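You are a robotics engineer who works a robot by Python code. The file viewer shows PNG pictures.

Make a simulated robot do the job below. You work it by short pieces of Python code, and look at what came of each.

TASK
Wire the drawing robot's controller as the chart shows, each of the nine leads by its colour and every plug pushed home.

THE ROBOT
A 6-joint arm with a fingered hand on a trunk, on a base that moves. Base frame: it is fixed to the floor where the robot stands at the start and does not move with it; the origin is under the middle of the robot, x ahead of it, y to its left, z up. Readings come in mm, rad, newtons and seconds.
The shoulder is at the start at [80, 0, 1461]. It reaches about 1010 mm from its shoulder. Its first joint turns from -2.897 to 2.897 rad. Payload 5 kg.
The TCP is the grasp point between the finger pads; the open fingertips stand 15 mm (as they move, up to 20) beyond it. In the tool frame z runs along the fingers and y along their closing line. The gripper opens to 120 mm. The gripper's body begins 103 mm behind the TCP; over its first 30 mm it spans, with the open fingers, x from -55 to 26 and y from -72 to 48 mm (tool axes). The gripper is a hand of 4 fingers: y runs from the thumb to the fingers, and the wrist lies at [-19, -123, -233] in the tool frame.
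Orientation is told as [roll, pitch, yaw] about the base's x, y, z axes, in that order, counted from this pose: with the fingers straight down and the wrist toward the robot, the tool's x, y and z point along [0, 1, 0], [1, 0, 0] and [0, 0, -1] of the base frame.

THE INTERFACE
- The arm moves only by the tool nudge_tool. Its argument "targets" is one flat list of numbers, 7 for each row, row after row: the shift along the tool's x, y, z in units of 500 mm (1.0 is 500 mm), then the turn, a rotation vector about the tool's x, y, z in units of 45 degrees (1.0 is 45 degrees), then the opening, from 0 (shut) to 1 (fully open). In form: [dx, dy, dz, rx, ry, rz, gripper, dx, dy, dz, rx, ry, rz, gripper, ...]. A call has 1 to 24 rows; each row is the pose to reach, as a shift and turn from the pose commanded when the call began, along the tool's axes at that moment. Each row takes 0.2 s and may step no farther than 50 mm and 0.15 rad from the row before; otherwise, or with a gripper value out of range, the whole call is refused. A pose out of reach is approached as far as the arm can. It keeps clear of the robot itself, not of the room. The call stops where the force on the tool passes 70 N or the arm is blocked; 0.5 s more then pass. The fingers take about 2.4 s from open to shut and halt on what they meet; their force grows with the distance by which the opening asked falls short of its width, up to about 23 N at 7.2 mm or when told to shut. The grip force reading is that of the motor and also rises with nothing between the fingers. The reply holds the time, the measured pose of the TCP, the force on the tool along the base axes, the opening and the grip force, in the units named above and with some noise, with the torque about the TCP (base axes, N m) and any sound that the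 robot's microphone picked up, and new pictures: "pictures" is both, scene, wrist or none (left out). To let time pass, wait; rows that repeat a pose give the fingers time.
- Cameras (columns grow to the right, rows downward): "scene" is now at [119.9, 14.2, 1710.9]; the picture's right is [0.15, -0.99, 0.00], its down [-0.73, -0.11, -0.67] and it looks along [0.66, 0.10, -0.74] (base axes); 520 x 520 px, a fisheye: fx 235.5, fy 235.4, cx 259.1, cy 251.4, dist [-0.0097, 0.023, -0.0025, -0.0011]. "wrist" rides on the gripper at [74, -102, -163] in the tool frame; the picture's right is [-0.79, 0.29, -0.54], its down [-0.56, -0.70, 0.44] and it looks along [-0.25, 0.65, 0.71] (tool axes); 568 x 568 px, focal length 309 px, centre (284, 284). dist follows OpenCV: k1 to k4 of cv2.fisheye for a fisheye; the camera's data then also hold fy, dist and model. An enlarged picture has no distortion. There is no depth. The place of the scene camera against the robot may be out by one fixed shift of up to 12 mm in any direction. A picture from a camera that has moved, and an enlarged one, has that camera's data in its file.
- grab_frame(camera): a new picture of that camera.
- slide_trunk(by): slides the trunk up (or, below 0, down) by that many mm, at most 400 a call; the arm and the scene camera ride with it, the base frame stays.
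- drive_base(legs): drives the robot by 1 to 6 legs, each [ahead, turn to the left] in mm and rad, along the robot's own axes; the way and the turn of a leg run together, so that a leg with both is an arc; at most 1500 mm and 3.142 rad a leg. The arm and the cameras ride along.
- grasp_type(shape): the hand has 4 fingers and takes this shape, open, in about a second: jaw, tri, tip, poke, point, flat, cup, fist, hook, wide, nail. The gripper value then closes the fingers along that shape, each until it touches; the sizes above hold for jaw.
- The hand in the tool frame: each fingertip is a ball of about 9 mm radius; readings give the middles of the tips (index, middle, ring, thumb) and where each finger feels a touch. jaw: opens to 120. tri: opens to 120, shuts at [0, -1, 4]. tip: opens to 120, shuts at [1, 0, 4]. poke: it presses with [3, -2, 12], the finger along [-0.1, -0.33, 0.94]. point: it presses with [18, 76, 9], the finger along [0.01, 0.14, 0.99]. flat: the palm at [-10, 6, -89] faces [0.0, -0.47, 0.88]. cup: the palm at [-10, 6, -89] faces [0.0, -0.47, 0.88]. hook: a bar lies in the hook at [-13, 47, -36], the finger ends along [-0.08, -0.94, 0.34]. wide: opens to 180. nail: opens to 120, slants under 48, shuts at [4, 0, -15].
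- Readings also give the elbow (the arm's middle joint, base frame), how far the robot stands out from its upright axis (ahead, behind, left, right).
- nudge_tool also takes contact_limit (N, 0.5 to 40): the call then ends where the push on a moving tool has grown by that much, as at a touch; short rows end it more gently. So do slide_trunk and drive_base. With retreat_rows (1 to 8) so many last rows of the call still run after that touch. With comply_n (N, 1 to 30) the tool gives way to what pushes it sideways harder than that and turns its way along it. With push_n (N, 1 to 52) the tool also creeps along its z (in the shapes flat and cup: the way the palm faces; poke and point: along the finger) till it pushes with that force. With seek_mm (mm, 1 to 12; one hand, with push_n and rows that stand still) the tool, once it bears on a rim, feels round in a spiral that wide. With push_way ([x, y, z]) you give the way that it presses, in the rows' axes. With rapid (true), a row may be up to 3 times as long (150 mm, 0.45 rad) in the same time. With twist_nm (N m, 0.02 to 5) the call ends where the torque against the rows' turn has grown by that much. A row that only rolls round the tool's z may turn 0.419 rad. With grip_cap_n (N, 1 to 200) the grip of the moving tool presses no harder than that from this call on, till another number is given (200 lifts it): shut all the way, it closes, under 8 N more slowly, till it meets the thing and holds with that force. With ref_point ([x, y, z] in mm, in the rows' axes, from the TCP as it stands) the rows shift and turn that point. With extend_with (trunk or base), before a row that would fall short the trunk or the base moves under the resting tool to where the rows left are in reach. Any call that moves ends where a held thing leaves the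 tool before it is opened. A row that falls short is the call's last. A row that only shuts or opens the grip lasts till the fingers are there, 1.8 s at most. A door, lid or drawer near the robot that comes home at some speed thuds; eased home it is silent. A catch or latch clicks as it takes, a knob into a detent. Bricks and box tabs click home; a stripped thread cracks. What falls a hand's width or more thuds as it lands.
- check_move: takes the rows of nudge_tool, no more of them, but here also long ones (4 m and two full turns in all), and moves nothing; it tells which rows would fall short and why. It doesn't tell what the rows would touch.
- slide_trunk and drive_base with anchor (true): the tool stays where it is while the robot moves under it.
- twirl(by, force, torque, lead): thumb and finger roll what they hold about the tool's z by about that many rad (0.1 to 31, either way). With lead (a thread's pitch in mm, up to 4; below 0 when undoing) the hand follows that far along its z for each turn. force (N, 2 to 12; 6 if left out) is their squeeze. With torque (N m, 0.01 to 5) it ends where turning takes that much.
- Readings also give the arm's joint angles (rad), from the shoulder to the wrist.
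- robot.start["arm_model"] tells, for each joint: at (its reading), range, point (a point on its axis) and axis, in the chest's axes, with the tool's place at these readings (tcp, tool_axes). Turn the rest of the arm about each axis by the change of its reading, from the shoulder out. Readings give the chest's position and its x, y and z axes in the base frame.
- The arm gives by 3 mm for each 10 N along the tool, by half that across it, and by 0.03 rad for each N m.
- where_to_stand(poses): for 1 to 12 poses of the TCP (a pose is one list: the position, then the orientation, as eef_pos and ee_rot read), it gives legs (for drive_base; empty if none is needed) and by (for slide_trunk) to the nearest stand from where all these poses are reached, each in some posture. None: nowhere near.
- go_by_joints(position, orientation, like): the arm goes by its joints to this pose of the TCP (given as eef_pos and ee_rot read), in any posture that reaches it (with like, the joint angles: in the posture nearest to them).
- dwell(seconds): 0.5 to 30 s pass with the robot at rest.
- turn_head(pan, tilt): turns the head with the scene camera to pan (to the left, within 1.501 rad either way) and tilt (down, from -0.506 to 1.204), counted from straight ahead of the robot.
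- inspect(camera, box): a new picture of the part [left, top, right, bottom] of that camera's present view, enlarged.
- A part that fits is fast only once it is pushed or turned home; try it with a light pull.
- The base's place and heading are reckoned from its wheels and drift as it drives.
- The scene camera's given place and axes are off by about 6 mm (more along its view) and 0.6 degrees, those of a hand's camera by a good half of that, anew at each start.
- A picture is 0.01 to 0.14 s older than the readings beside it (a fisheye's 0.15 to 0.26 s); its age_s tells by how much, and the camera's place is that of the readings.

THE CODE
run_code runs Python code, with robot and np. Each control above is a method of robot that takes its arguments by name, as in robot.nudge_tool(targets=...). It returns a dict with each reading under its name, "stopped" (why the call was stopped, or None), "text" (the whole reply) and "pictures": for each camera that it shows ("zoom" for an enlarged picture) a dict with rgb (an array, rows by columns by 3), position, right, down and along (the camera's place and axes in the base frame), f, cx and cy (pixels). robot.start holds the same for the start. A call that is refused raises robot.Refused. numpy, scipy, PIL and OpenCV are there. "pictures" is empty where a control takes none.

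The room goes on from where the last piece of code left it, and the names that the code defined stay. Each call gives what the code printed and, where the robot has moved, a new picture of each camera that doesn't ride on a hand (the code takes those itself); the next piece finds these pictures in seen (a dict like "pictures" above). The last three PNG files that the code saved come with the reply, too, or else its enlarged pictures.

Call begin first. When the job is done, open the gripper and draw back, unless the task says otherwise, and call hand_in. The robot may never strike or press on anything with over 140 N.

Request:
begin()

```text
The code runs in /workdir/runs/start0.
time_s: 0.0
eef_pos: [414.4, 428.5, 1111.3]
ee_rot: [0.001, -0.003, 0.002]
contact_force: [-0.1, 0.1, -0.6]
torque: [-0.01, 0.02, -0.02]
finger_gap: 119.7
gripper_force: 0.1
shape: jaw
fingertips: [[8.0, 67.6, 3.4], [-13.3, 69.4, 4.8], [-35.8, 69.2, 0.1], [0.3, -69.7, 2.1]]
joint angles: [-1.096, 0.445, 0.0, 1.991, -0.635, -2.011, 0.691]
elbow: [175.4, 184.0, 1110.7]
trunk travel left (down, up): [-740.0, 100.0]
robot x, y, heading: [2.9, -1.0, -0.001]
stands out: [506.0, 296.0, 520.0, 338.0]
chest position: [0.2, 0.3, 1461.4]
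chest axes: [[1.0, 0.0, -0.0001], [0.0, 1.0, -0.0001], [0.0001, 0.0001, 1.0]]
head pan, tilt: [0.155, 0.834]
at 0 s; pictures: scene
```

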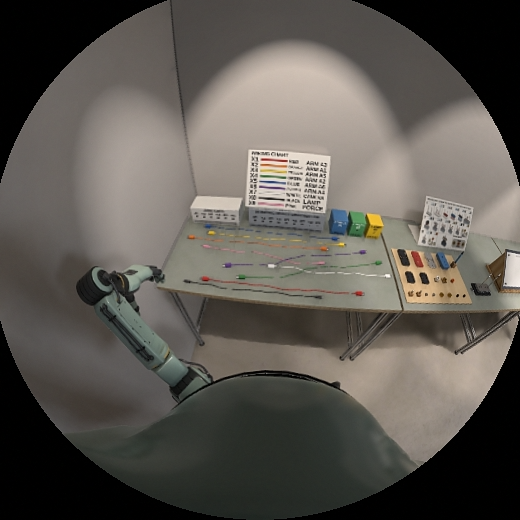

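```python
from PIL import Image
import cv2, json
print({k:v for k,v in robot.start.items() if k not in('pictures','text')})
def save(p,name):
    Image.fromarray(np.asarray(p['rgb']).astype(np.uint8)).save(name)
r=robot.inspect(camera='scene',box=[240,140,340,240]); save(r['pictures']['zoom'],'a.png'); print(r['text'])
r=robot.inspect(camera='scene',box=[170,170,290,290]); save(r['pictures']['zoom'],'b.png')
r=robot.inspect(camera='scene',box=[160,130,410,380]); save(r['pictures']['zoom'],'c.png')
print({k:v for k,v in r['pictures']['zoom'].items() if k!='rgb'}, r['pictures']['zoom']['rgb'].shape)
```

```text
{'stopped': None, 'time_s': 0.0, 'eef_pos': [414.4, 428.5, 1111.3], 'ee_rot': [0.001, -0.003, 0.002], 'contact_force': [-0.1, 0.1, -0.6], 'torque': [-0.01, 0.02, -0.02], 'finger_gap': 119.7, 'gripper_force': 0.1, 'shape': 'jaw', 'fingertips': [[8.0, 67.6, 3.4], [-13.3, 69.4, 4.8], [-35.8, 69.2, 0.1], [0.3, -69.7, 2.1]], 'joint angles': [-1.096, 0.445, 0.0, 1.991, -0.635, -2.011, 0.691], 'elbow': [175.4, 184.0, 1110.7], 'trunk travel left (down, up)': [-740.0, 100.0], 'robot x, y, heading': [2.9, -1.0, -0.001], 'stands out': [506.0, 296.0, 520.0, 338.0], 'chest position': [0.2, 0.3, 1461.4], 'chest axes': [[1.0, 0.0, -0.0001], [0.0, 1.0, -0.0001], [0.0001, 0.0001, 1.0]], 'head pan, tilt': [0.155, 0.834], 'arm_model': {'at': [-1.09572, 0.44541, 0.0, 1.99107, -0.63495, -2.0101, 0.69202], 'range': [[-2.86234, 2.86234], [-1.15192, 2.16421], [0.0, 0.0], [0.03491, 2.56563], [-2.86234, 2.86234], [-2.00713, 2.00713], [-3.00197, 3.00197]], 'point': [[79.9, -0.2, 105.1], [79.9, -0.2, 0.1], [104.0, 46.6, -110.1], [176.1, 186.8, -350.6], [221.9, 275.7, -292.9], [290.4, 408.9, -116.9], [332.7, 409.1, -172.6]], 'axis': [[0.0001, 0.0001, -1.0], [0.8892, -0.4575, 0.0], [0.0, 0.0, 0.0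], [0.8892, -0.4575, 0.0], [0.2965, 0.5762, 0.7616], [0.5093, -0.77, 0.3843], [0.6052, 0.0029, -0.7961]], 'slides': [False, False, False, False, False, False, False], 'tcp': [414.3, 429.1, -349.3], 'tool_axes': [[-0.0018, 1.0, 0.0023], [1.0, 0.0017, 0.0042], [0.0042, 0.0024, -1.0]]}}
4.53 times; it has an f, cx and cy of its own
{'position': array([ 119.9,   14.2, 1710.9]), 'right': array([ 1.541e-01, -9.881e-01,  1.000e-04]), 'down': array([-0.7325, -0.1143, -0.6711]), 'along': array([ 0.6631,  0.1033, -0.7414]), 'f': 372.7, 'cx': 195.6, 'cy': 250.3, 'age_s': 0.181} (520, 520, 3)
at 0 s; pictures: a.png, b.png, c.png
```

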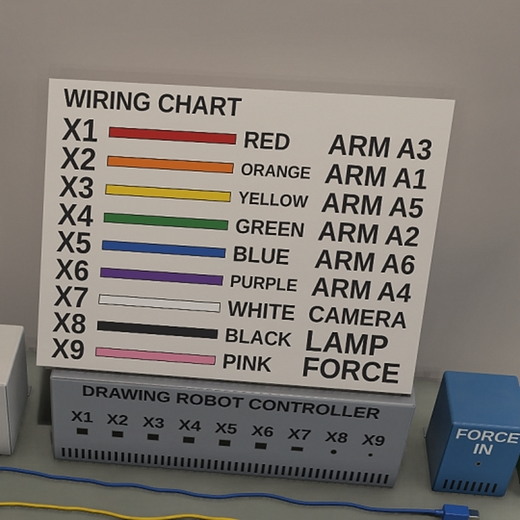

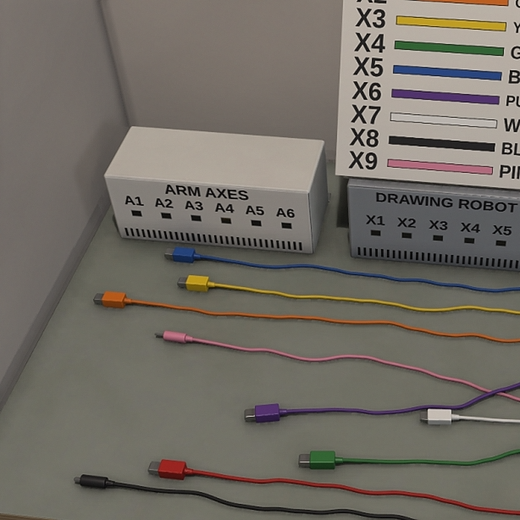

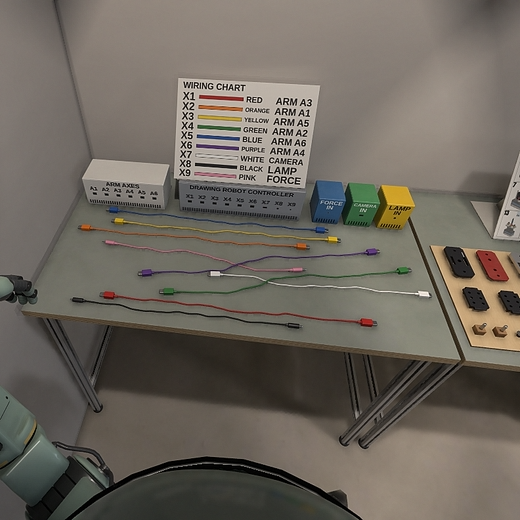

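```python
Z0={}
for n,b in dict(a=[185,180,255,250],b=[250,190,330,270],c=[320,195,400,275]).items():
    r=robot.inspect(camera='scene',box=b); save(r['pictures']['zoom'],n+'.png'); Z0[n]=r['pictures']['zoom']; print(r['text'])
    print({k:v for k,v in r['pictures']['zoom'].items() if k!='rgb'}, r['pictures']['zoom']['rgb'].shape)
```

```text
6.91 times; it has an f, cx and cy of its own
{'position': array([ 119.9,   14.2, 1710.9]), 'right': array([ 1.541e-01, -9.881e-01,  1.000e-04]), 'down': array([-0.7325, -0.1143, -0.6711]), 'along': array([ 0.6631,  0.1033, -0.7414]), 'f': 1627.5, 'cx': 548.1, 'cy': 529.1, 'age_s': 0.181} (520, 520, 3)
6.17 times; it has an f, cx and cy of its own
{'position': array([ 119.9,   14.2, 1710.9]), 'right': array([ 1.541e-01, -9.881e-01,  1.000e-04]), 'down': array([-0.7325, -0.1143, -0.6711]), 'along': array([ 0.6631,  0.1033, -0.7414]), 'f': 1452.7, 'cx': 57.3, 'cy': 401.1, 'age_s': 0.181} (520, 520, 3)
5.10 times; it has an f, cx and cy of its own
{'position': array([ 119.9,   14.2, 1710.9]), 'right': array([ 1.541e-01, -9.881e-01,  1.000e-04]), 'down': array([-0.7325, -0.1143, -0.6711]), 'along': array([ 0.6631,  0.1033, -0.7414]), 'f': 1201.8, 'cx': -319.1, 'cy': 358.8, 'age_s': 0.181} (520, 520, 3)
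at 0 s; pictures: a.png, b.png, c.png
```

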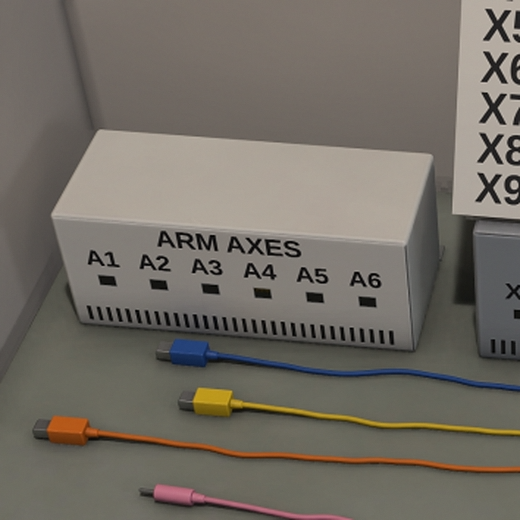

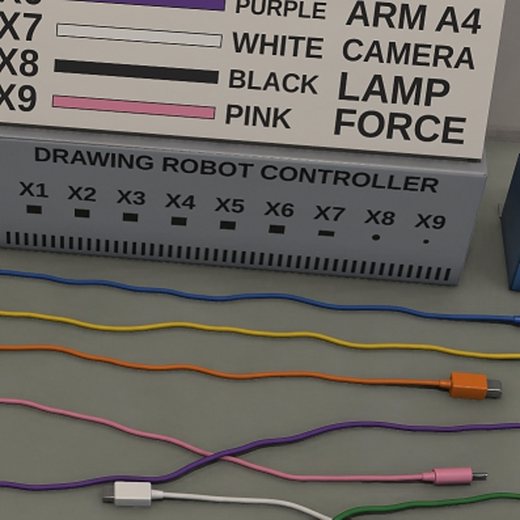

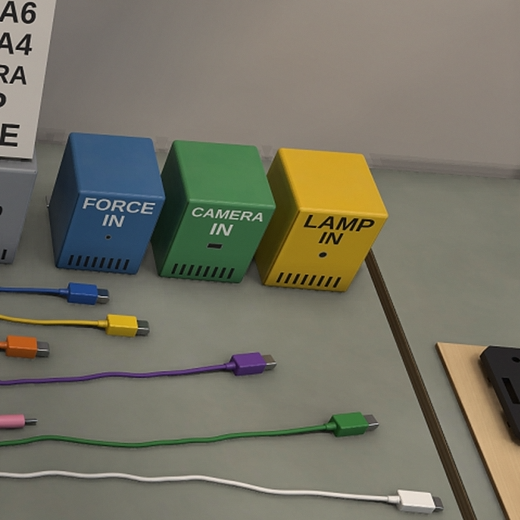

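```python
from scipy.spatial.transform import Rotation as Rot
np.set_printoptions(precision=2,suppress=True,linewidth=150)
R0=np.array([[0,1,0],[1,0,0],[0,0,-1.]]).T
def rpy2R(rpy): return Rot.from_euler('xyz',rpy).as_matrix()@R0
def R2rpy(R): return Rot.from_matrix(R@R0.T).as_euler('xyz')
def camR(p):
    M=np.array([p['right'],p['down'],p['along']],float).T
    u,s,vt=np.linalg.svd(M); return u@vt
def ray(p,u,v):
    x=(u-p['cx'])/p['f']; y=(v-p['cy'])/p.get('fy',p['f'])
    if p.get('dist') is not None and 'fish' in str(p.get('model','')):
        k=p['dist']; td=np.hypot(x,y); t=td
        for i in range(20): t=td/(1+k[0]*t**2+k[1]*t**4+k[2]*t**6+k[3]*t**8)
        d=np.array([np.sin(t)*x/td,np.sin(t)*y/td,np.cos(t)])
    else: d=np.array([x,y,1.])
    d=camR(p)@d
    return np.array(p['position'],float),d/np.linalg.norm(d)
def proj(p,P):
    q=(np.asarray(P,float)-p['position'])@camR(p)
    return np.stack([p['cx']+p['f']*q[...,0]/q[...,2],p['cy']+p['f']*q[...,1]/q[...,2]],-1)
def onz(p,u,v,z):
    o,d=ray(p,u,v); return o+d*(z-o[2])/d[2]
def tri(rays):
    A=np.zeros((3,3));b=np.zeros(3)
    for o,d in rays:
        M=np.eye(3)-np.outer(d,d);A+=M;b+=M@o
    P=np.linalg.solve(A,b)
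    return P,[round(float(np.linalg.norm(np.cross(P-o,d))),2) for o,d in rays]
def meta(p): return {k:v for k,v in p.items() if k!='rgb'}
r=robot.grab_frame(camera='wrist'); print(r['text']); W0=r['pictures']['wrist']; save(W0,'a.png'); print(meta(W0)); print(r.keys())
print(meta(robot.start['pictures']['scene']))
```

```text
taken
{'position': array([ 311. ,  503.3, 1274.1]), 'right': array([ 0.29, -0.79,  0.54]), 'down': array([-0.7 , -0.56, -0.45]), 'along': array([ 0.66, -0.25, -0.71]), 'f': 308.7, 'cx': 284.0, 'cy': 284.0, 'age_s': 0.032}
dict_keys(['stopped', 'text', 'taken', 'pictures'])
{'position': array([ 119.9,   14.2, 1710.9]), 'right': array([ 0.15, -0.99,  0.  ]), 'down': array([-0.73, -0.11, -0.67]), 'along': array([ 0.66,  0.1 , -0.74]), 'f': 235.5, 'cx': 259.1, 'cy': 251.4, 'fy': 235.4, 'dist': array([-0.01,  0.02, -0.  , -0.  ]), 'model': 'fisheye', 'age_s': 0.181}
at 0 s; pictures: a.png
```

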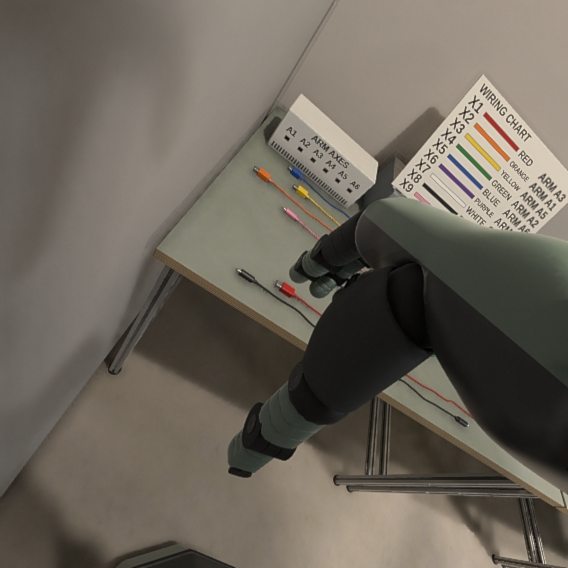

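```python
for n,a,w in [('orange',(68,431),(264,175)),('blue',(189,352),(296,173)),('yellow',(212,402),(302,191)),('A1',(107,280),(287,138)),('A6',(367,302),(349,196)),('boxTL',(51,215),(269,141)),('boxBR',(413,350),(346,208)),('boxbackL',(99,129),(302,94))]:
    print(n,tri([ray(Z0['a'],*a),ray(W0,*w)]))
r=robot.inspect(camera='wrist',box=[230,80,400,250]); save(r['pictures']['zoom'],'a.png');W1=r['pictures']['zoom'];print(meta(W1),W1['rgb'].shape)
```

```text
orange (array([920.85, 500.8 , 865.76]), [2.57, 2.57])
blue (array([1023.1 ,  440.07,  861.74]), [2.14, 2.14])
yellow (array([970.65, 405.82, 863.8 ]), [3.46, 3.46])
A1 (array([1049.02,  507.08,  903.73]), [1.77, 1.77])
A6 (array([1050.81,  298.06,  899.49]), [4.63, 4.63])
boxTL (array([1090.31,  555.36,  884.6 ]), [36.74, 36.74])
boxBR (array([1063.67,  270.7 ,  852.78]), [3.17, 3.17])
boxbackL (array([1160.64,  539.7 ,  962.17]), [0.58, 0.58])
{'position': array([ 311. ,  503.3, 1274.1]), 'right': array([ 0.29, -0.79,  0.54]), 'down': array([-0.7 , -0.56, -0.45]), 'along': array([ 0.66, -0.25, -0.71]), 'f': 1031.4, 'cx': 180.4, 'cy': 681.6, 'age_s': 0.032} (568, 568, 3)
at 0 s; pictures: a.png
```

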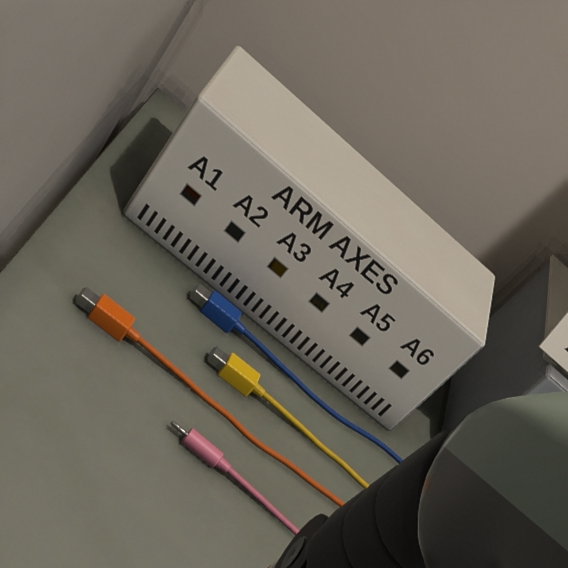

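```python
r=robot.inspect(camera='scene',box=[160,130,410,380]); S=r['pictures']['zoom']
for n,uv,z in [('table FL',(21,310),855),('table FR',(461,361),855),('table BL',(100,172),855),('table BR',(402,195),855),('ctrl BL',(178,209),855),('ctrl BR',(301,220),855),('force BL',(311,221),855),('lamp BR',(402,229),855),
 ('blue L',(114,211),862),('blue R',(321,229),862),('yel L',(120,221),862),('yel R',(332,239),862),('or L',(86,228),862),('or R',(302,246),862),('pink L',(110,242),862),('pink R',(296,269),862),('pur L',(146,273),862),('pur R',(371,252),862),('wh L',(215,274),862),('wh R',(424,294),862),('gr L',(167,291),862),('gr R',(403,270),862),('red L',(108,295),862),('red R',(367,322),862),('bl L',(79,300),862),('bl R',(293,326),862)]:
    print(n,onz(S,*uv,z))
r=robot.grasp_type(shape='tip'); print(r['text'])
r=robot.grab_frame(camera='wrist'); save(r['pictures']['wrist'],'a.png')
r=robot.inspect(camera='scene',box=[70,225,190,345]); save(r['pictures']['zoom'],'b.png')
```

```text
table FL [597.37 566.59 855.  ]
table FR [ 625.13 -562.9   855.  ]
table BL [1228.18  557.    855.  ]
table BR [1263.04 -555.17  855.  ]
ctrl BL [1065.59  222.9   855.  ]
ctrl BR [1074.79 -193.69  855.  ]
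force BL [1075.   -226.48  855.  ]
lamp BR [1082.12 -518.28  855.  ]
blue L [1014.32  434.07  862.  ]
blue R [1033.78 -254.6   862.  ]
yel L [969.77 399.7  862.  ]
yel R [ 993.18 -285.83  862.  ]
or L [920.81 499.29 862.  ]
or R [ 947.89 -191.13  862.  ]
pink L [872.47 403.09 862.  ]
pink R [ 851.41 -170.46  862.  ]
pur L [768.81 261.46 862.  ]
pur R [ 954.98 -398.86  862.  ]
wh L [796.09  62.51 862.  ]
wh R [ 815.2  -519.57  862.  ]
gr L [715.18 187.86 862.  ]
gr R [ 895.94 -480.37  862.  ]
red L [676.64 346.62 862.  ]
red R [ 698.26 -349.64  862.  ]
bl L [648.31 420.   862.  ]
bl R [ 656.31 -158.08  862.  ]
time_s: 0.9
eef_pos: [414.2, 428.5, 1111.4]
ee_rot: [0.001, -0.003, 0.002]
contact_force: [-0.1, -0.2, -0.2]
torque: [0.0, -0.03, -0.02]
finger_gap: 116.2
gripper_force: 0.0
shape: tip
fingertips: [[0.5, 63.5, 5.4], [-12.0, -4.5, -49.7], [-33.2, -7.7, -63.1], [0.5, -70.1, 2.0]]
joint angles: [-1.096, 0.445, 0.0, 1.991, -0.635, -2.011, 0.693]
elbow: [175.4, 184.0, 1110.7]
trunk travel left (down, up): [-740.0, 100.0]
robot x, y, heading: [2.9, -1.0, -0.001]
stands out: [490.0, 296.0, 520.0, 338.0]
chest position: [0.1, 0.3, 1461.4]
chest axes: [[1.0, 0.0, 0.0], [0.0, 1.0, -0.0001], [0.0, 0.0001, 1.0]]
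head pan, tilt: [0.155, 0.834]
at 1 s; pictures: scene, a.png, b.png
```

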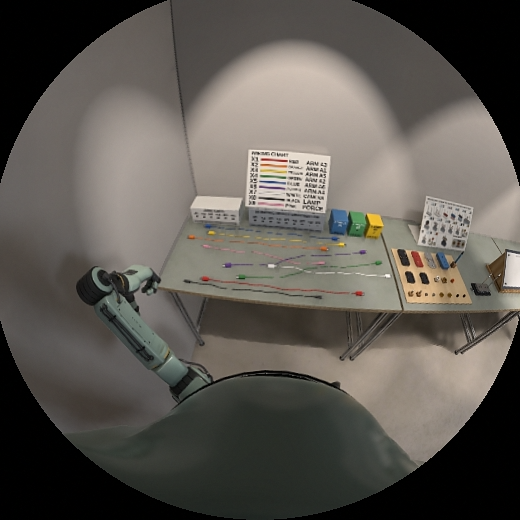

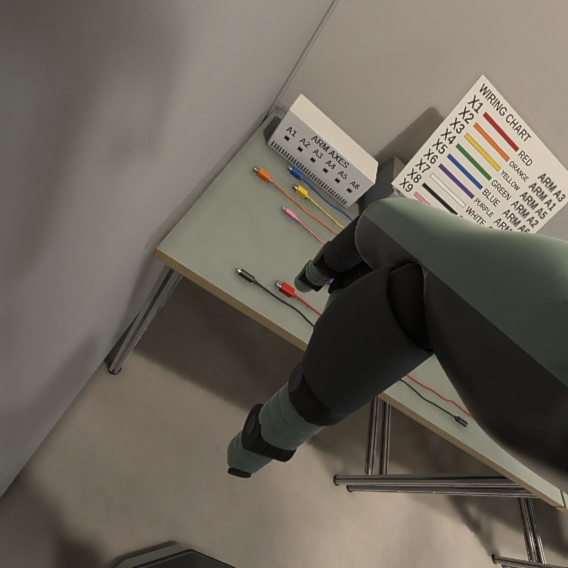

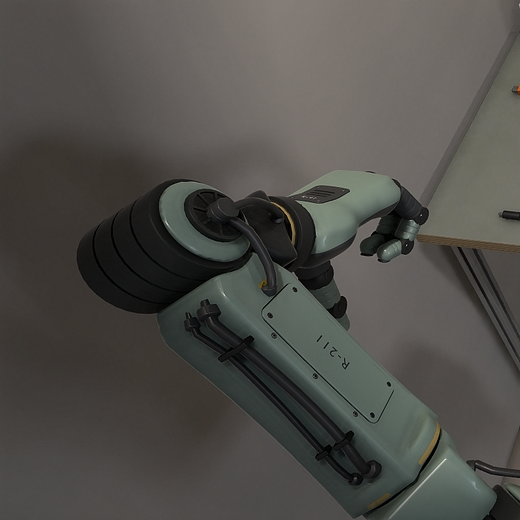

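```python
for uv in [(0,495),(50,432),(100,372)]: print(onz(W0,*uv,0))
S0=robot.start['pictures']['scene']
for uv in [(170,0),(177,100),(186,170)]:
    o,d=ray(S0,*uv); print(o,d,np.degrees(np.arctan2(d[1],d[0])))
for uv in [(335,2),(300,60),(280,92)]:
    o,d=ray(W0,*uv); print(o,d,np.degrees(np.arctan2(d[1],d[0])))
AM=robot.start['arm_model']
JI=[0,1,3,4,5,6]
Q0=np.array(AM['at'])[JI]; PT=np.array(AM['point'])[JI]; AX=np.array(AM['axis'])[JI]; AX/=np.linalg.norm(AX,axis=1)[:,None]
LIM=np.array(AM['range'])[JI]; TCP0=np.array(AM['tcp']); TA0=np.array(AM['tool_axes']).T
def rodr(a,t):
    K=np.array([[0,-a[2],a[1]],[a[2],0,-a[0]],[-a[1],a[0],0]]); return np.eye(3)+np.sin(t)*K+(1-np.cos(t))*K@K
def fk(q):
    R=np.eye(3);t=np.zeros(3);pts=[];axs=[]
    for i in range(6):
        pts.append(R@PT[i]+t);axs.append(R@AX[i])
        Ri=rodr(AX[i],q[i]-Q0[i]); ti=PT[i]-Ri@PT[i]
        t=R@ti+t;R=R@Ri
    return R@TCP0+t,R@TA0,np.array(pts),np.array(axs)
print(fk(np.zeros(6)))
r=robot.turn_head(pan=0.6,tilt=0.9); save(r['pictures']['scene'],'a.png'); S1=r['pictures']['scene']
r=robot.turn_head(pan=0.0,tilt=1.2); save(r['pictures']['scene'],'b.png'); S2=r['pictures']['scene']; print(meta(S2))
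```

```text
[241.16 582.2    0.  ]
[411.66 579.62   0.  ]
[626.28 570.02   0.  ]
[ 119.9   14.2 1710.9] [0.87 0.44 0.24] 26.864924522146612
[ 119.9   14.2 1710.9] [ 0.87  0.46 -0.16] 27.65620734810491
[ 119.9   14.2 1710.9] [ 0.79  0.43 -0.44] 28.337085817462224
[ 311.   503.3 1274.1] [ 0.98  0.1  -0.16] 5.53358926539821
[ 311.   503.3 1274.1] [ 0.95  0.09 -0.29] 5.54820881379033
[ 311.   503.3 1274.1] [ 0.92  0.09 -0.37] 5.653539114341007
(array([   37.88,    19.41, -1006.9 ]), array([[ 0. ,  0.8, -0.6],
       [ 1. , -0. ,  0. ],
       [ 0. , -0.6, -0.8]]), array([[  79.9 ,   -0.2 ,  105.1 ],
       [  79.9 ,   -0.18,    0.1 ],
       [ 118.57,   -0.12, -406.99],
       [  79.8 ,   -0.15, -515.74],
       [  79.83,   -0.08, -746.85],
       [  79.81,   -0.06, -816.79]]), array([[ 0.,  0., -1.],
       [-0., -1., -0.],
       [-0., -1., -0.],
       [ 0.,  0., -1.],
       [-0., -1., -0.],
       [ 0.,  0., -1.]]))
{'position': array([  92.3,    0.3, 1682.5]), 'right': array([ 0., -1.,  0.]), 'down': array([-0.93, -0.  , -0.36]), 'along': array([ 0.36,  0.  , -0.93]), 'f': 235.5, 'cx': 259.1, 'cy': 251.4, 'fy': 235.4, 'dist': array([-0.01,  0.02, -0.  , -0.  ]), 'model': 'fisheye', 'age_s': 0.212}
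at 4 s; pictures: scene, a.png, b.png
```

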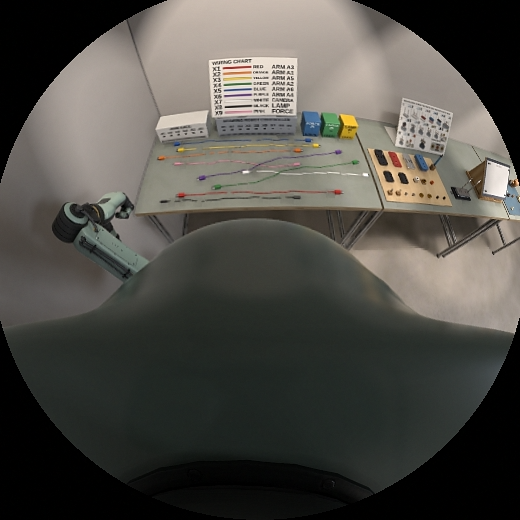

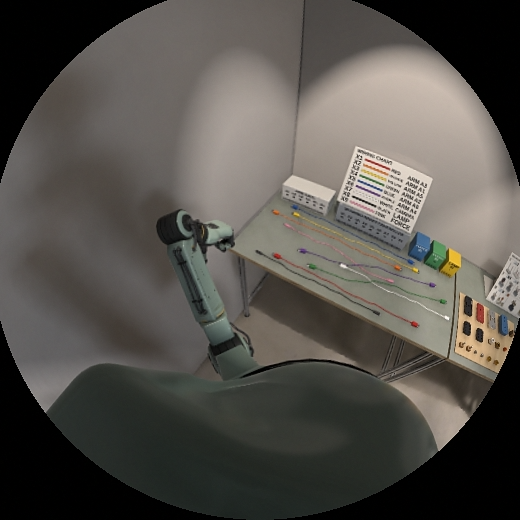

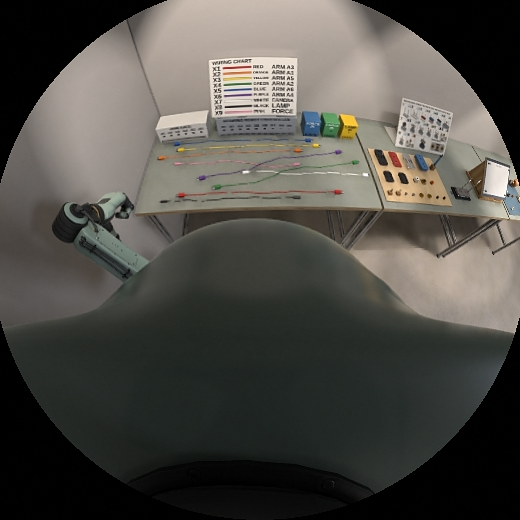

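```python
ST={}
def upd(r):
    for k in r:
        if k not in('pictures','text'): ST[k]=r[k]
    return r
upd(r)
def qnow(): return np.array(ST['joint angles'])[JI]
def meas(): return np.array(ST['eef_pos'],float),rpy2R(ST['ee_rot'])
def chest(): return np.array(ST['chest position'],float),np.array(ST['chest axes'],float).T
def ik(P,R,q0,ch=None,it=40):
    c,C=ch if ch is not None else chest()
    P=C.T@(P-c);R=C.T@R;q=q0.copy()
    for i in range(it):
        p,Rr,pts,axs=fk(q)
        e=np.r_[(P-p)/300,Rot.from_matrix(R@Rr.T).as_rotvec()]
        if np.linalg.norm(e)<1e-4: break
        J=np.r_[np.cross(axs,p-pts).T/300,axs.T]
        dq=J.T@np.linalg.solve(J@J.T+1e-4*np.eye(6),e)
        m=np.abs(dq).max(); q+=dq*min(1,0.4/m)
    return q,np.linalg.norm(e)
def iks(P,R,ch=None):
    out=[]
    c,C=ch if ch is not None else chest()
    w=C.T@(P+R@[-19,-123,-233]-c); a=-np.arctan2(w[1],w[0]-80)
    for q5 in(-2.4,-0.8,0.8,2.4):
      for q6 in(-1.2,1.2):
        q,e=ik(P,R,np.array([a,0.7,1.3,q5,q6,0.]),ch)
        q=(q+np.pi)%(2*np.pi)-np.pi
        if e<1e-3 and q[2]>0.2 and abs(q[0]-a)<0.5 and not any(np.abs(q-o).max()<0.02 for o in out): out.append(q)
    return out
def margin(q): return float(np.minimum(q-LIM[:,0],LIM[:,1]-q).min())
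ENV=dict(tz=855,tx=595,wall=585,back=1225,boxx=1050,boxz=965,chart=(-200,245,1050,1300))
def dbox(p,lo,hi): return np.linalg.norm(np.maximum(0,np.maximum(np.array(lo)-p,p-np.array(hi))),axis=-1)
def clear(q,ch=None):
    c,C=ch if ch is not None else chest()
    p,R,pts,axs=fk(q); pts=pts@C.T+c; p=C@p+c; R=C@R
    sp=[]
    for a,b,rad in[(1,2,70),(2,3,65),(3,4,58),(4,5,45)]:
        for t in np.linspace(0,1,5): sp.append(np.r_[pts[a]*(1-t)+pts[b]*t,rad])
    for l,rad in[([74,-102,-163],25),([-15,-50,-140],45),([-15,-10,-115],45),([0,-45,-85],25),([5,35,-80],18),([-35,30,-75],20)]: sp.append(np.r_[p+R@l,rad])
    sp=np.array(sp);x=sp[:,:3];E=ENV
    d={'table':dbox(x,[E['tx'],-2000,E['tz']-40],[1300,600,E['tz']]),'wall':E['wall']-x[:,1],'back':E['back']-x[:,0],'box':dbox(x,[E['boxx'],-525,0],[1200,560,E['boxz']]),'chart':dbox(x,[E['chart'][2],E['chart'][0],0],[1200,E['chart'][1],E['chart'][3]])}
    m={k:(v-sp[:,3]).min() for k,v in d.items()}; k=min(m,key=m.get)
    return round(float(m[k])),k,int(np.argmin(d[k]-sp[:,3]))
CMD=list(meas()); GR=[1.0]
def path(P0,Ra,P1,Rb,step=40,rstep=0.12):
    rv=Rot.from_matrix(Ra.T@Rb).as_rotvec(); n=int(max(1,np.ceil(np.linalg.norm(P1-P0)/step),np.ceil(np.linalg.norm(rv)/rstep)))
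    return [(P0+(P1-P0)*t,Ra@Rot.from_rotvec(rv*t).as_matrix()) for t in np.arange(1,n+1)/n]
def chk(poses,q=None,ch=None):
    q=qnow() if q is None else q; mm=9;cl=(999,'');jump=0;em=0
    for P,R in poses:
        q2,e=ik(P,R,q,ch); jump=max(jump,np.abs(q2-q).max()); q=q2; em=max(em,e)
        mm=min(mm,margin(q)); cl=min(cl,clear(q,ch))
    return dict(q=q,margin=round(mm,2),clear=cl,jump=round(jump,2),err=round(em,4))
def send(poses,g=None,hold=0,**kw):
    g=GR[0] if g is None else g; GR[0]=g
    poses=list(poses)+[poses[-1]]*hold
    for i in range(0,len(poses),24):
        part=poses[i:i+24]; t=[]
        for P,R in part: t+=list(CMD[1].T@(P-CMD[0])/500)+list(Rot.from_matrix(CMD[1].T@R).as_rotvec()/(np.pi/4))+[g]
        r=upd(robot.nudge_tool(targets=[float(x) for x in t],**kw))
        if r['stopped'] or 'push_n' in kw or 'comply_n' in kw:
            CMD[:]=meas()
            if r['stopped']: print('STOPPED:',r['stopped']); break
        else: CMD[:]=part[-1]
    return r
def move(P=None,R=None,g=None,step=40,rstep=0.12,hold=0,force=False,**kw):
    P=CMD[0] if P is None else np.array(P,float); R=CMD[1] if R is None else R
    ps=path(CMD[0],CMD[1],P,R,step,rstep)
    if not force:
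        c=chk(ps)
        if c['margin']<0.02 or c['clear'][0]<0 or c['err']>2e-3 or c['jump']>0.8: raise Exception('path: %s'%c)
    return send(ps,g,hold,**kw)
def st():
    P,R=meas(); print('t',ST['time_s'],'pos',P,'dP',P-CMD[0],'dR',np.degrees(Rot.from_matrix(R@CMD[1].T).as_rotvec()),'F',ST['contact_force'],'gap',ST['finger_gap'],'gf',ST['gripper_force'],'q',qnow())
def Rz(d): return Rot.from_euler('z',d,degrees=True).as_matrix()
def Ry(d): return Rot.from_euler('y',d,degrees=True).as_matrix()
def Rx(d): return Rot.from_euler('x',d,degrees=True).as_matrix()
def RG(kind,head,tilt):
    # plug tip points along heading head (deg from +x); fingers lean toward the tip by tilt
    B=Rz(-90)@R0 if kind=='A' else Rz(90)@R0
    return Rz(head)@Ry(-tilt)@B
print(RG('A',0,45),RG('B',0,45))
ch=(np.array([250,0,1330.]),np.eye(3))
for n,P,k,h in [('A1',(1030,507,902),'B',0),('X1',(1045,180,902),'B',0),('X1',(1045,180,902),'A',0),('X9',(1045,-156,902),'B',0),('X9',(1045,-156,902),'A',0),('lamp',(1055,-475,902),'A',0),('lamp',(1055,-475,902),'B',0),
  ('orL',(920,499,862),'A',90),('orL',(920,499,862),'B',90),('redL',(676,346,862),'A',90),('redL',(676,346,862),'B',90),('redR',(698,-350,862),'A',-90),('redR',(698,-350,862),'B',-90),('whR',(815,-520,862),'B',-90),('yelR',(993,-286,862),'B',-90),('yelR',(993,-286,862),'A',-90)]:
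    for tl in (30,45):
        print(n,k,tl,[(q.round(2).tolist(),round(margin(q),2),clear(q,ch)) for q in iks(np.array(P,float),RG(k,h,tl),ch)])
```

```text
[[ 0.71  0.    0.71]
 [ 0.   -1.    0.  ]
 [ 0.71  0.   -0.71]] [[-0.71  0.    0.71]
 [ 0.    1.    0.  ]
 [-0.71  0.   -0.71]]
A1 B 30 [([-0.57, 1.07, 0.46, 0.42, -0.81, -1.36], 0.43, (13, 'box', 25)), ([-0.57, 1.07, 0.46, -2.73, 0.81, 1.79], 0.14, (13, 'box', 25))]
A1 B 45 [([-0.61, 0.84, 0.83, 0.26, -0.72, -1.34], 0.8, (25, 'wall', 24)), ([-0.61, 0.84, 0.83, -2.88, 0.72, 1.8], -0.02, (25, 'wall', 24))]
X1 B 30 [([-0.09, 0.68, 1.23, 0.61, -1.37, -1.61], 0.63, (-8, 'chart', 25)), ([-0.09, 0.68, 1.24, -2.53, 1.37, 1.53], 0.33, (-8, 'chart', 25))]
X1 B 45 [([-0.1, 0.52, 1.41, 0.63, -1.18, -1.75], 0.83, (13, 'chart', 25)), ([-0.1, 0.52, 1.42, -2.52, 1.18, 1.39], 0.35, (13, 'chart', 25))]
X1 A 30 [([-0.48, 0.78, 0.97, -0.8, -1.62, 2.13], 0.38, (18, 'chart', 20)), ([-0.48, 0.78, 0.97, 2.34, 1.62, -1.01], 0.38, (18, 'chart', 20))]
X1 A 45 [([-0.51, 0.64, 1.11, 2.21, 1.48, -0.83], 0.52, (40, 'box', 24)), ([-0.51, 0.64, 1.11, -0.94, -1.48, 2.31], 0.52, (40, 'box', 24))]
X9 B 30 [([0.43, 0.86, 0.88, 0.79, -1.57, -2.1], 0.43, (-8, 'chart', 25)), ([0.43, 0.86, 0.88, -2.35, 1.57, 1.04], 0.43, (-8, 'chart', 25))]
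X9 B 45 [([0.46, 0.69, 1.11, 0.92, -1.47, -2.24], 0.54, (13, 'chart', 25)), ([0.46, 0.69, 1.11, -2.22, 1.47, 0.9], 0.54, (13, 'chart', 25))]
X9 A 30 [([0.06, 0.57, 1.37, -0.63, -1.42, 1.62], 0.59, (-3, 'chart', 20)), ([0.06, 0.57, 1.37, 2.52, 1.42, -1.52], 0.35, (-3, 'chart', 20))]
X9 A 45 [([0.06, 0.43, 1.48, -0.66, -1.18, 1.8], 0.82, (40, 'box', 24)), ([0.06, 0.43, 1.48, 2.48, 1.18, -1.34], 0.38, (40, 'box', 24))]
lamp A 30 [([0.54, 0.92, 0.71, 2.73, 0.91, -1.8], 0.13, (14, 'box', 24)), ([0.54, 0.92, 0.71, -0.41, -0.91, 1.34], 0.67, (14, 'box', 24))]
lamp A 45 [([0.57, 0.76, 0.9, -0.31, -0.73, 1.4], 0.87, (30, 'box', 24)), ([0.57, 0.76, 0.9, 2.83, 0.73, -1.74], 0.03, (30, 'box', 24))]
lamp B 30 []
lamp B 45 []
orL A 30 [([-0.66, 0.58, 1.24, -0.07, -1.01, 0.85], 1.0, (34, 'table', 25)), ([-0.66, 0.58, 1.24, 3.07, 1.01, -2.29], -0.21, (34, 'table', 25))]
orL A 45 [([-0.6, 0.49, 1.27, 0.18, -0.8, 0.82], 1.21, (15, 'table', 25)), ([-0.6, 0.49, 1.27, -2.97, 0.8, -2.32], -0.1, (15, 'table', 25))]
orL B 30 []
orL B 45 []
redL A 30 [([-0.76, -0.11, 2.19, -0.13, -1.29, 0.92], 0.37, (34, 'table', 25)), ([-0.76, -0.11, 2.19, 3.01, 1.29, -2.22], -0.15, (34, 'table', 25))]
redL A 45 [([-0.64, -0.22, 2.17, 0.11, -0.98, 0.91], 0.4, (15, 'table', 25)), ([-0.65, -0.22, 2.17, -3.03, 0.98, -2.23], -0.17, (15, 'table', 25))]
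redL B 30 [([-0.48, 0.42, 1.55, 0.9, -2.2, -2.36], -0.2, (56, 'table', 23)), ([-0.48, 0.42, 1.55, -2.24, 2.2, 0.78], -0.2, (56, 'table', 23))]
redL B 45 [([-0.39, 0.35, 1.57, 1.07, -2.11, -2.53], -0.1, (41, 'table', 9)), ([-0.39, 0.35, 1.57, -2.07, 2.11, 0.62], -0.1, (41, 'table', 9))]
redR A 30 [([0.42, 0.43, 1.49, -0.86, -2.22, 2.47], -0.21, (34, 'table', 25)), ([0.42, 0.43, 1.49, 2.28, 2.21, -0.67], -0.21, (34, 'table', 25))]
redR A 45 [([0.34, 0.37, 1.46, -1.02, -2.11, 2.65], -0.1, (15, 'table', 25)), ([0.34, 0.37, 1.46, 2.12, 2.11, -0.49], -0.1, (15, 'table', 25))]
redR B 30 [([0.8, 0.01, 2.13, 0.15, -1.35, -0.95], 0.44, (56, 'table', 23)), ([0.8, 0.01, 2.13, -2.99, 1.34, 2.2], -0.12, (56, 'table', 23))]
redR B 45 [([0.68, -0.11, 2.15, -0.07, -1.07, -0.96], 0.42, (42, 'table', 24)), ([0.68, -0.11, 2.15, 3.07, 1.07, 2.19], -0.21, (42, 'table', 24))]
whR B 30 [([0.86, 0.48, 1.45, 0.21, -1.16, -1.04], 0.85, (56, 'table', 23)), ([0.86, 0.48, 1.45, -2.93, 1.16, 2.1], -0.06, (56, 'table', 23))]
whR B 45 [([0.79, 0.37, 1.54, 0.04, -0.94, -1.08], 1.03, (42, 'table', 24)), ([0.79, 0.37, 1.54, -3.1, 0.94, 2.06], -0.24, (42, 'table', 24))]
yelR B 30 [([0.33, 0.53, 1.38, -0.2, -1.13, -0.5], 0.88, (4, 'box', 24)), ([0.33, 0.53, 1.38, 2.94, 1.13, 2.64], -0.08, (4, 'box', 24))]
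yelR B 45 [([0.24, 0.47, 1.38, -0.5, -1.0, -0.44], 1.01, (4, 'box', 24)), ([0.24, 0.47, 1.38, 2.64, 1.0, 2.7], 0.22, (4, 'box', 24))]
yelR A 30 []
yelR A 45 []
at 4 s; pictures: none, as the robot has not moved
```

```python
ps=path(CMD[0],CMD[1],np.array([520,200,1080.]),RG('A',90,10))
print(chk(ps))
r=send(ps); st()
r=upd(robot.turn_head(pan=0.0,tilt=0.8))
r=upd(robot.drive_base(legs=[[200,0]])); print(r['text']); CMD[:]=meas()
r=robot.grab_frame(camera='wrist'); save(r['pictures']['wrist'],'a.png')
```

```text
{'q': array([-0.42,  0.16,  2.3 , -0.12, -1.8 ,  0.41]), 'margin': 0.01, 'clear': (95, 'wall', 20), 'jump': np.float64(0.12), 'err': np.float64(0.0)}
t 5.6 pos [ 521.6  200.9 1081.8] dP [1.6 0.9 1.8] dR [-0.15  0.06 -0.11] F [-0.4, 1.1, 0.1] gap 116.2 gf 0.0 q [-0.42  0.17  2.3  -0.12 -1.81  0.41]
time_s: 9.0
eef_pos: [722.9, 201.2, 1081.4]
ee_rot: [0.172, 0.003, -0.003]
contact_force: [0.3, -1.0, 1.2]
torque: [0.01, 0.01, -0.02]
finger_gap: 116.2
gripper_force: 0.1
shape: tip
fingertips: [[0.5, 63.5, 5.4], [-11.9, -4.1, -54.9], [-33.0, -9.2, -65.3], [0.5, -70.1, 2.0]]
joint angles: [-0.419, 0.169, 0.0, 2.3, -0.127, -1.813, 0.407]
elbow: [377.6, 43.7, 1067.3]
trunk travel left (down, up): [-740.0, 100.0]
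robot x, y, heading: [200.0, -0.5, -0.008]
stands out: [598.0, 296.0, 338.0, 338.0]
chest position: [201.2, -0.3, 1460.7]
chest axes: [[1.0, -0.0008, -0.001], [0.0008, 1.0, -0.0001], [0.001, 0.0001, 1.0]]
head pan, tilt: [0.002, 0.798]
at 9 s; pictures: scene, a.png
```

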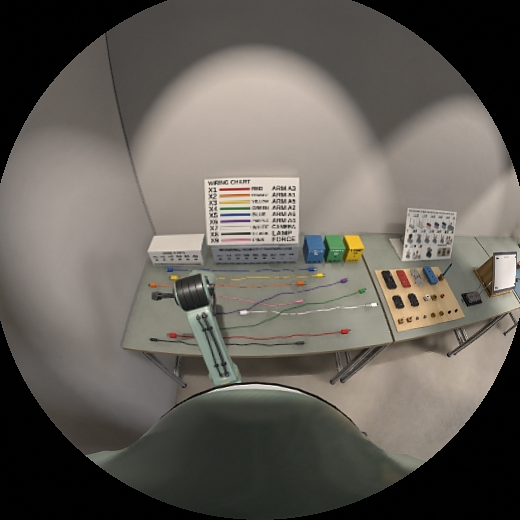

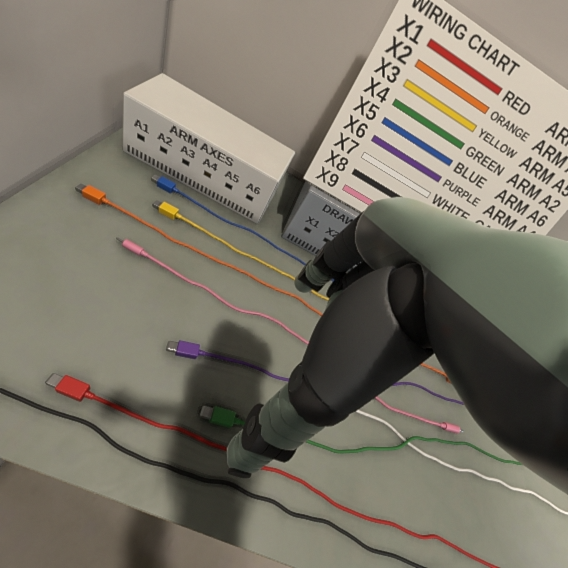

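```python
def zoom(cam,c,h,name=None):
    N=568 if cam=='wrist' else 520
    x0=int(round(min(max(c[0]-h,0),N-2*h)));y0=int(round(min(max(c[1]-h,0),N-2*h)))
    p=robot.inspect(camera=cam,box=[x0,y0,x0+2*h,y0+2*h])['pictures']['zoom']
    if name: save(p,name)
    return p
def grab(cam='wrist',name=None):
    p=robot.grab_frame(camera=cam)['pictures'][cam]
    if name: save(p,name)
    return p
def tile(ims,name,cols=2):
    ims=[np.asarray(i['rgb'] if isinstance(i,dict) else i).astype(np.uint8) for i in ims]
    h=max(i.shape[0] for i in ims);w=max(i.shape[1] for i in ims);rows=-(-len(ims)//cols)
    o=np.zeros((h*rows,w*cols,3),np.uint8)
    for k,i in enumerate(ims): o[k//cols*h:k//cols*h+i.shape[0],k%cols*w:k%cols*w+i.shape[1]]=i
    Image.fromarray(o).save(name)
tile([zoom('wrist',(70,386),40),zoom('wrist',(185,350),40),zoom('wrist',(220,415),40),zoom('wrist',(195,170),50)],'a.png')
```

```text
at 9 s; pictures: a.png
```

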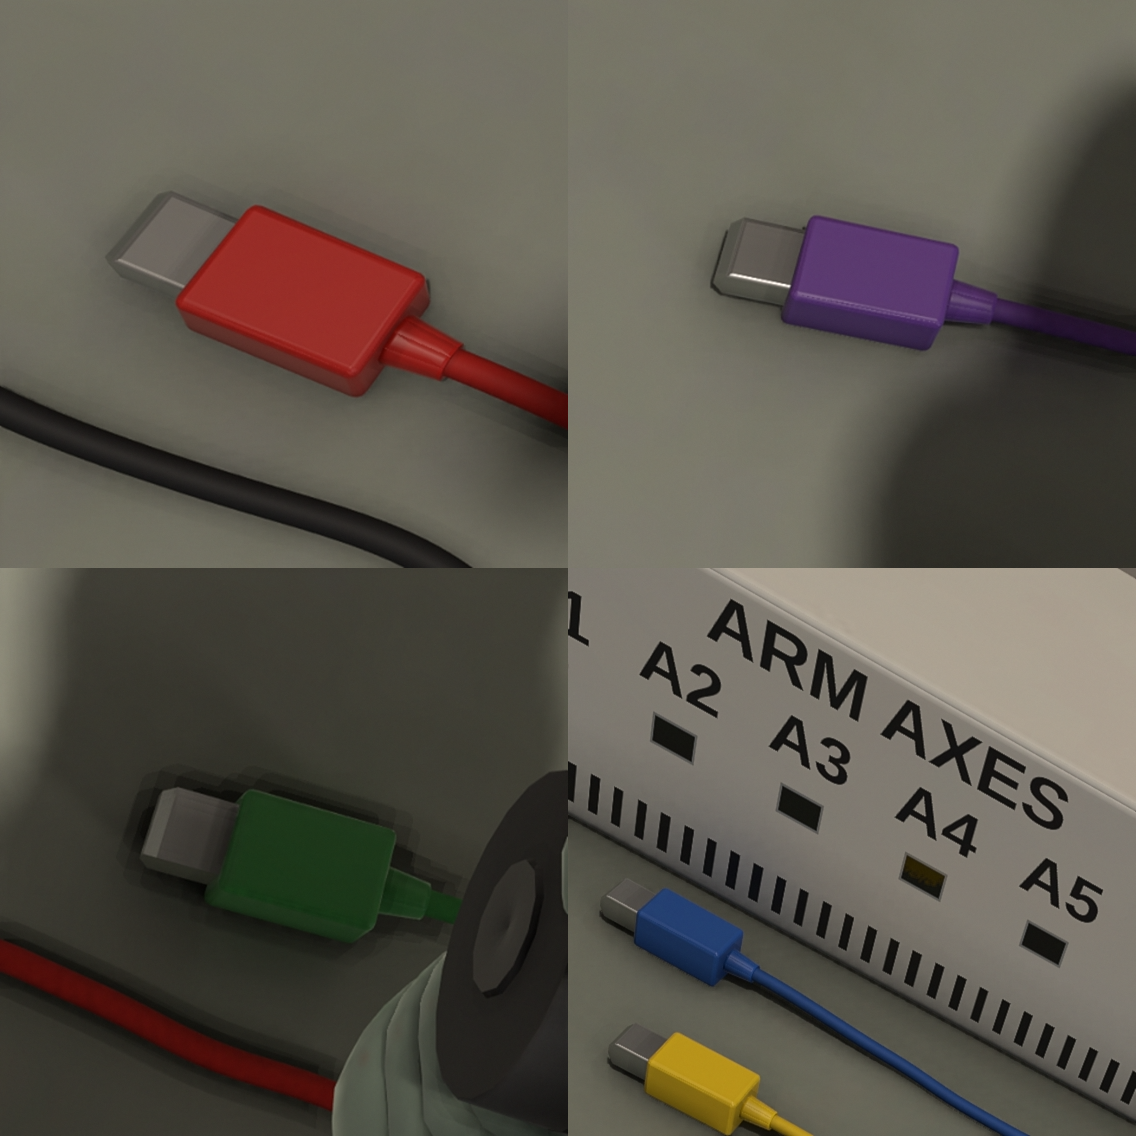

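```python
r=move([760,100,1150],RG('A',45,25),g=0.3); st()
r=upd(robot.drive_base(legs=[[50,0]])); print(r['stopped']); CMD[:]=meas()
r=upd(robot.slide_trunk(by=-130)); print(r['text']); CMD[:]=meas()
r=move([930,40,980],RG('A',0,40),hold=2); st()
ps=[grab() for i in range(4)]
for p in ps: print(p['position'],p['along']*100,p['right']*100)
save(ps[0],'a.png')
```

```text
t 10.8 pos [ 760.3   98.  1149.5] dP [ 0.3 -2.  -0.5] dR [ 0.15 -0.39  0.14] F [-0.7, 0.2, -0.7] gap 37.3 gf 0.0 q [-0.32  0.22  2.42 -0.42 -1.93  0.95]
None
time_s: 14.4
eef_pos: [808.5, 98.0, 1021.8]
ee_rot: [0.439, -0.002, -0.79]
contact_force: [-0.5, -0.1, -0.5]
torque: [0.04, 0.02, -0.02]
finger_gap: 33.9
gripper_force: 0.1
shape: tip
fingertips: [[1.2, 26.4, 5.2], [-11.0, -4.4, -55.8], [-33.3, -8.4, -65.0], [0.0, -27.3, 4.1]]
joint angles: [-0.325, 0.227, 0.0, 2.414, -0.433, -1.937, 0.956]
elbow: [452.4, 40.8, 945.8]
trunk travel left (down, up): [-610.0, 230.0]
robot x, y, heading: [249.7, -1.1, -0.001]
stands out: [598.0, 296.0, 338.0, 338.0]
chest position: [251.1, -0.4, 1331.7]
chest axes: [[1.0, -0.0006, 0.0002], [0.0006, 1.0, 0.0], [-0.0002, 0.0, 1.0]]
head pan, tilt: [0.002, 0.798]
t 16.4 pos [928.2  40.5 979.9] dP [-1.8  0.5 -0.1] dR [ 0.06 -0.16  0.27] F [0.0, -0.4, 0.2] gap 33.9 gf 0.1 q [-0.36  0.35  1.9  -0.85 -1.74  1.79]
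[ 879.8  142.6 1150.2] [ 27.02 -65.1  -70.94] [-95.18 -29.17  -9.47]
[ 879.8  142.6 1150.2] [ 27.02 -65.1  -70.94] [-95.18 -29.17  -9.47]
[ 879.8  142.6 1150.2] [ 27.02 -65.1  -70.94] [-95.18 -29.17  -9.47]
[ 879.8  142.6 1150.2] [ 27.02 -65.1  -70.94] [-95.18 -29.17  -9.47]
at 16 s; pictures: scene, a.png
```

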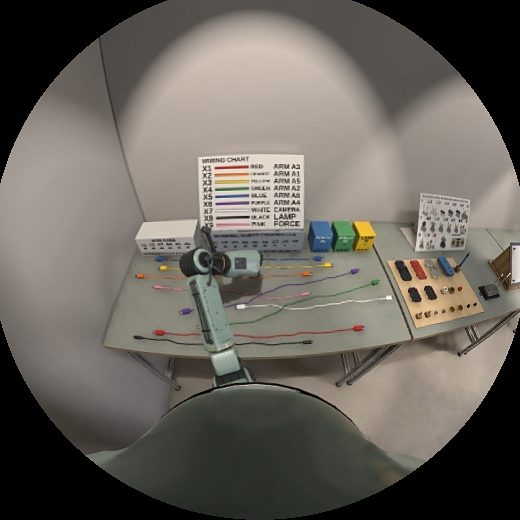

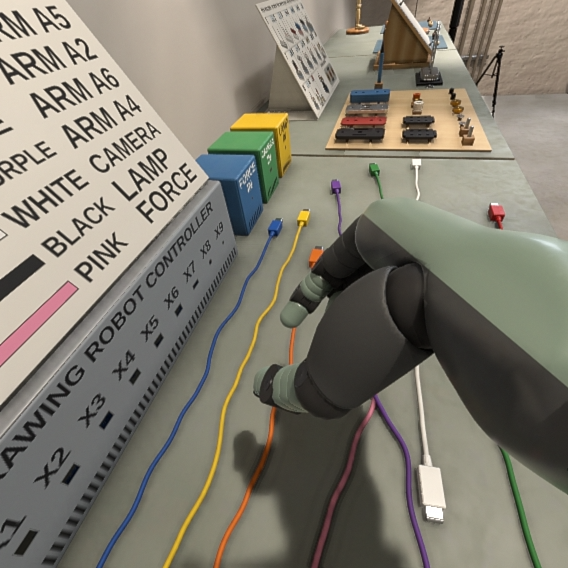

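```python
tile([zoom('wrist',(90,445),47),zoom('wrist',(190,305),47),zoom('wrist',(280,350),60),zoom('wrist',(432,490),47)],'a.png')
r=upd(robot.dwell(seconds=0.5)); st(); print(grab()['position'])
r=upd(robot.dwell(seconds=0.5)); st(); print(grab()['position'])
r=upd(robot.dwell(seconds=0.5)); st(); print(grab()['position'])
print(r['text'])
```

```text
t 16.9 pos [928.3  40.6 979.6] dP [-1.7  0.6 -0.4] dR [ 0.12 -0.16  0.39] F [0.7, 1.1, -0.8] gap 33.9 gf 0.0 q [-0.36  0.35  1.9  -0.85 -1.74  1.79]
[ 879.9  142.8 1150. ]
t 17.4 pos [928.3  40.7 979.5] dP [-1.7  0.7 -0.5] dR [ 0.12 -0.16  0.39] F [-0.3, -0.1, -0.2] gap 33.9 gf 0.1 q [-0.36  0.35  1.9  -0.85 -1.74  1.78]
[ 880.   142.8 1149.8]
t 17.9 pos [928.3  40.7 979.5] dP [-1.7  0.7 -0.5] dR [ 0.12 -0.16  0.39] F [-0.2, 0.2, 0.3] gap 33.9 gf 0.1 q [-0.36  0.35  1.9  -0.85 -1.74  1.78]
[ 880.   142.8 1149.8]
time_s: 17.9
eef_pos: [928.3, 40.7, 979.5]
ee_rot: [0.701, 0.002, -1.564]
contact_force: [-0.2, 0.2, 0.3]
mean force: [0.16, 0.14, -0.36]
torque: [-0.02, -0.02, -0.01]
finger_gap: 33.9
gripper_force: 0.1
shape: tip
fingertips: [[1.2, 26.4, 5.2], [-11.0, -4.4, -55.8], [-33.3, -8.4, -65.0], [0.0, -27.3, 4.1]]
joint angles: [-0.36, 0.346, 0.0, 1.904, -0.852, -1.74, 1.785]
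elbow: [491.7, 61.8, 962.0]
trunk travel left (down, up): [-610.0, 230.0]
robot x, y, heading: [249.7, -1.1, -0.001]
stands out: [697.0, 296.0, 338.0, 338.0]
chest position: [251.4, -0.3, 1331.7]
chest axes: [[1.0, -0.0006, 0.0], [0.0006, 1.0, 0.0], [0.0, 0.0, 1.0]]
head pan, tilt: [0.002, 0.798]
at 18 s; pictures: scene, a.png
```

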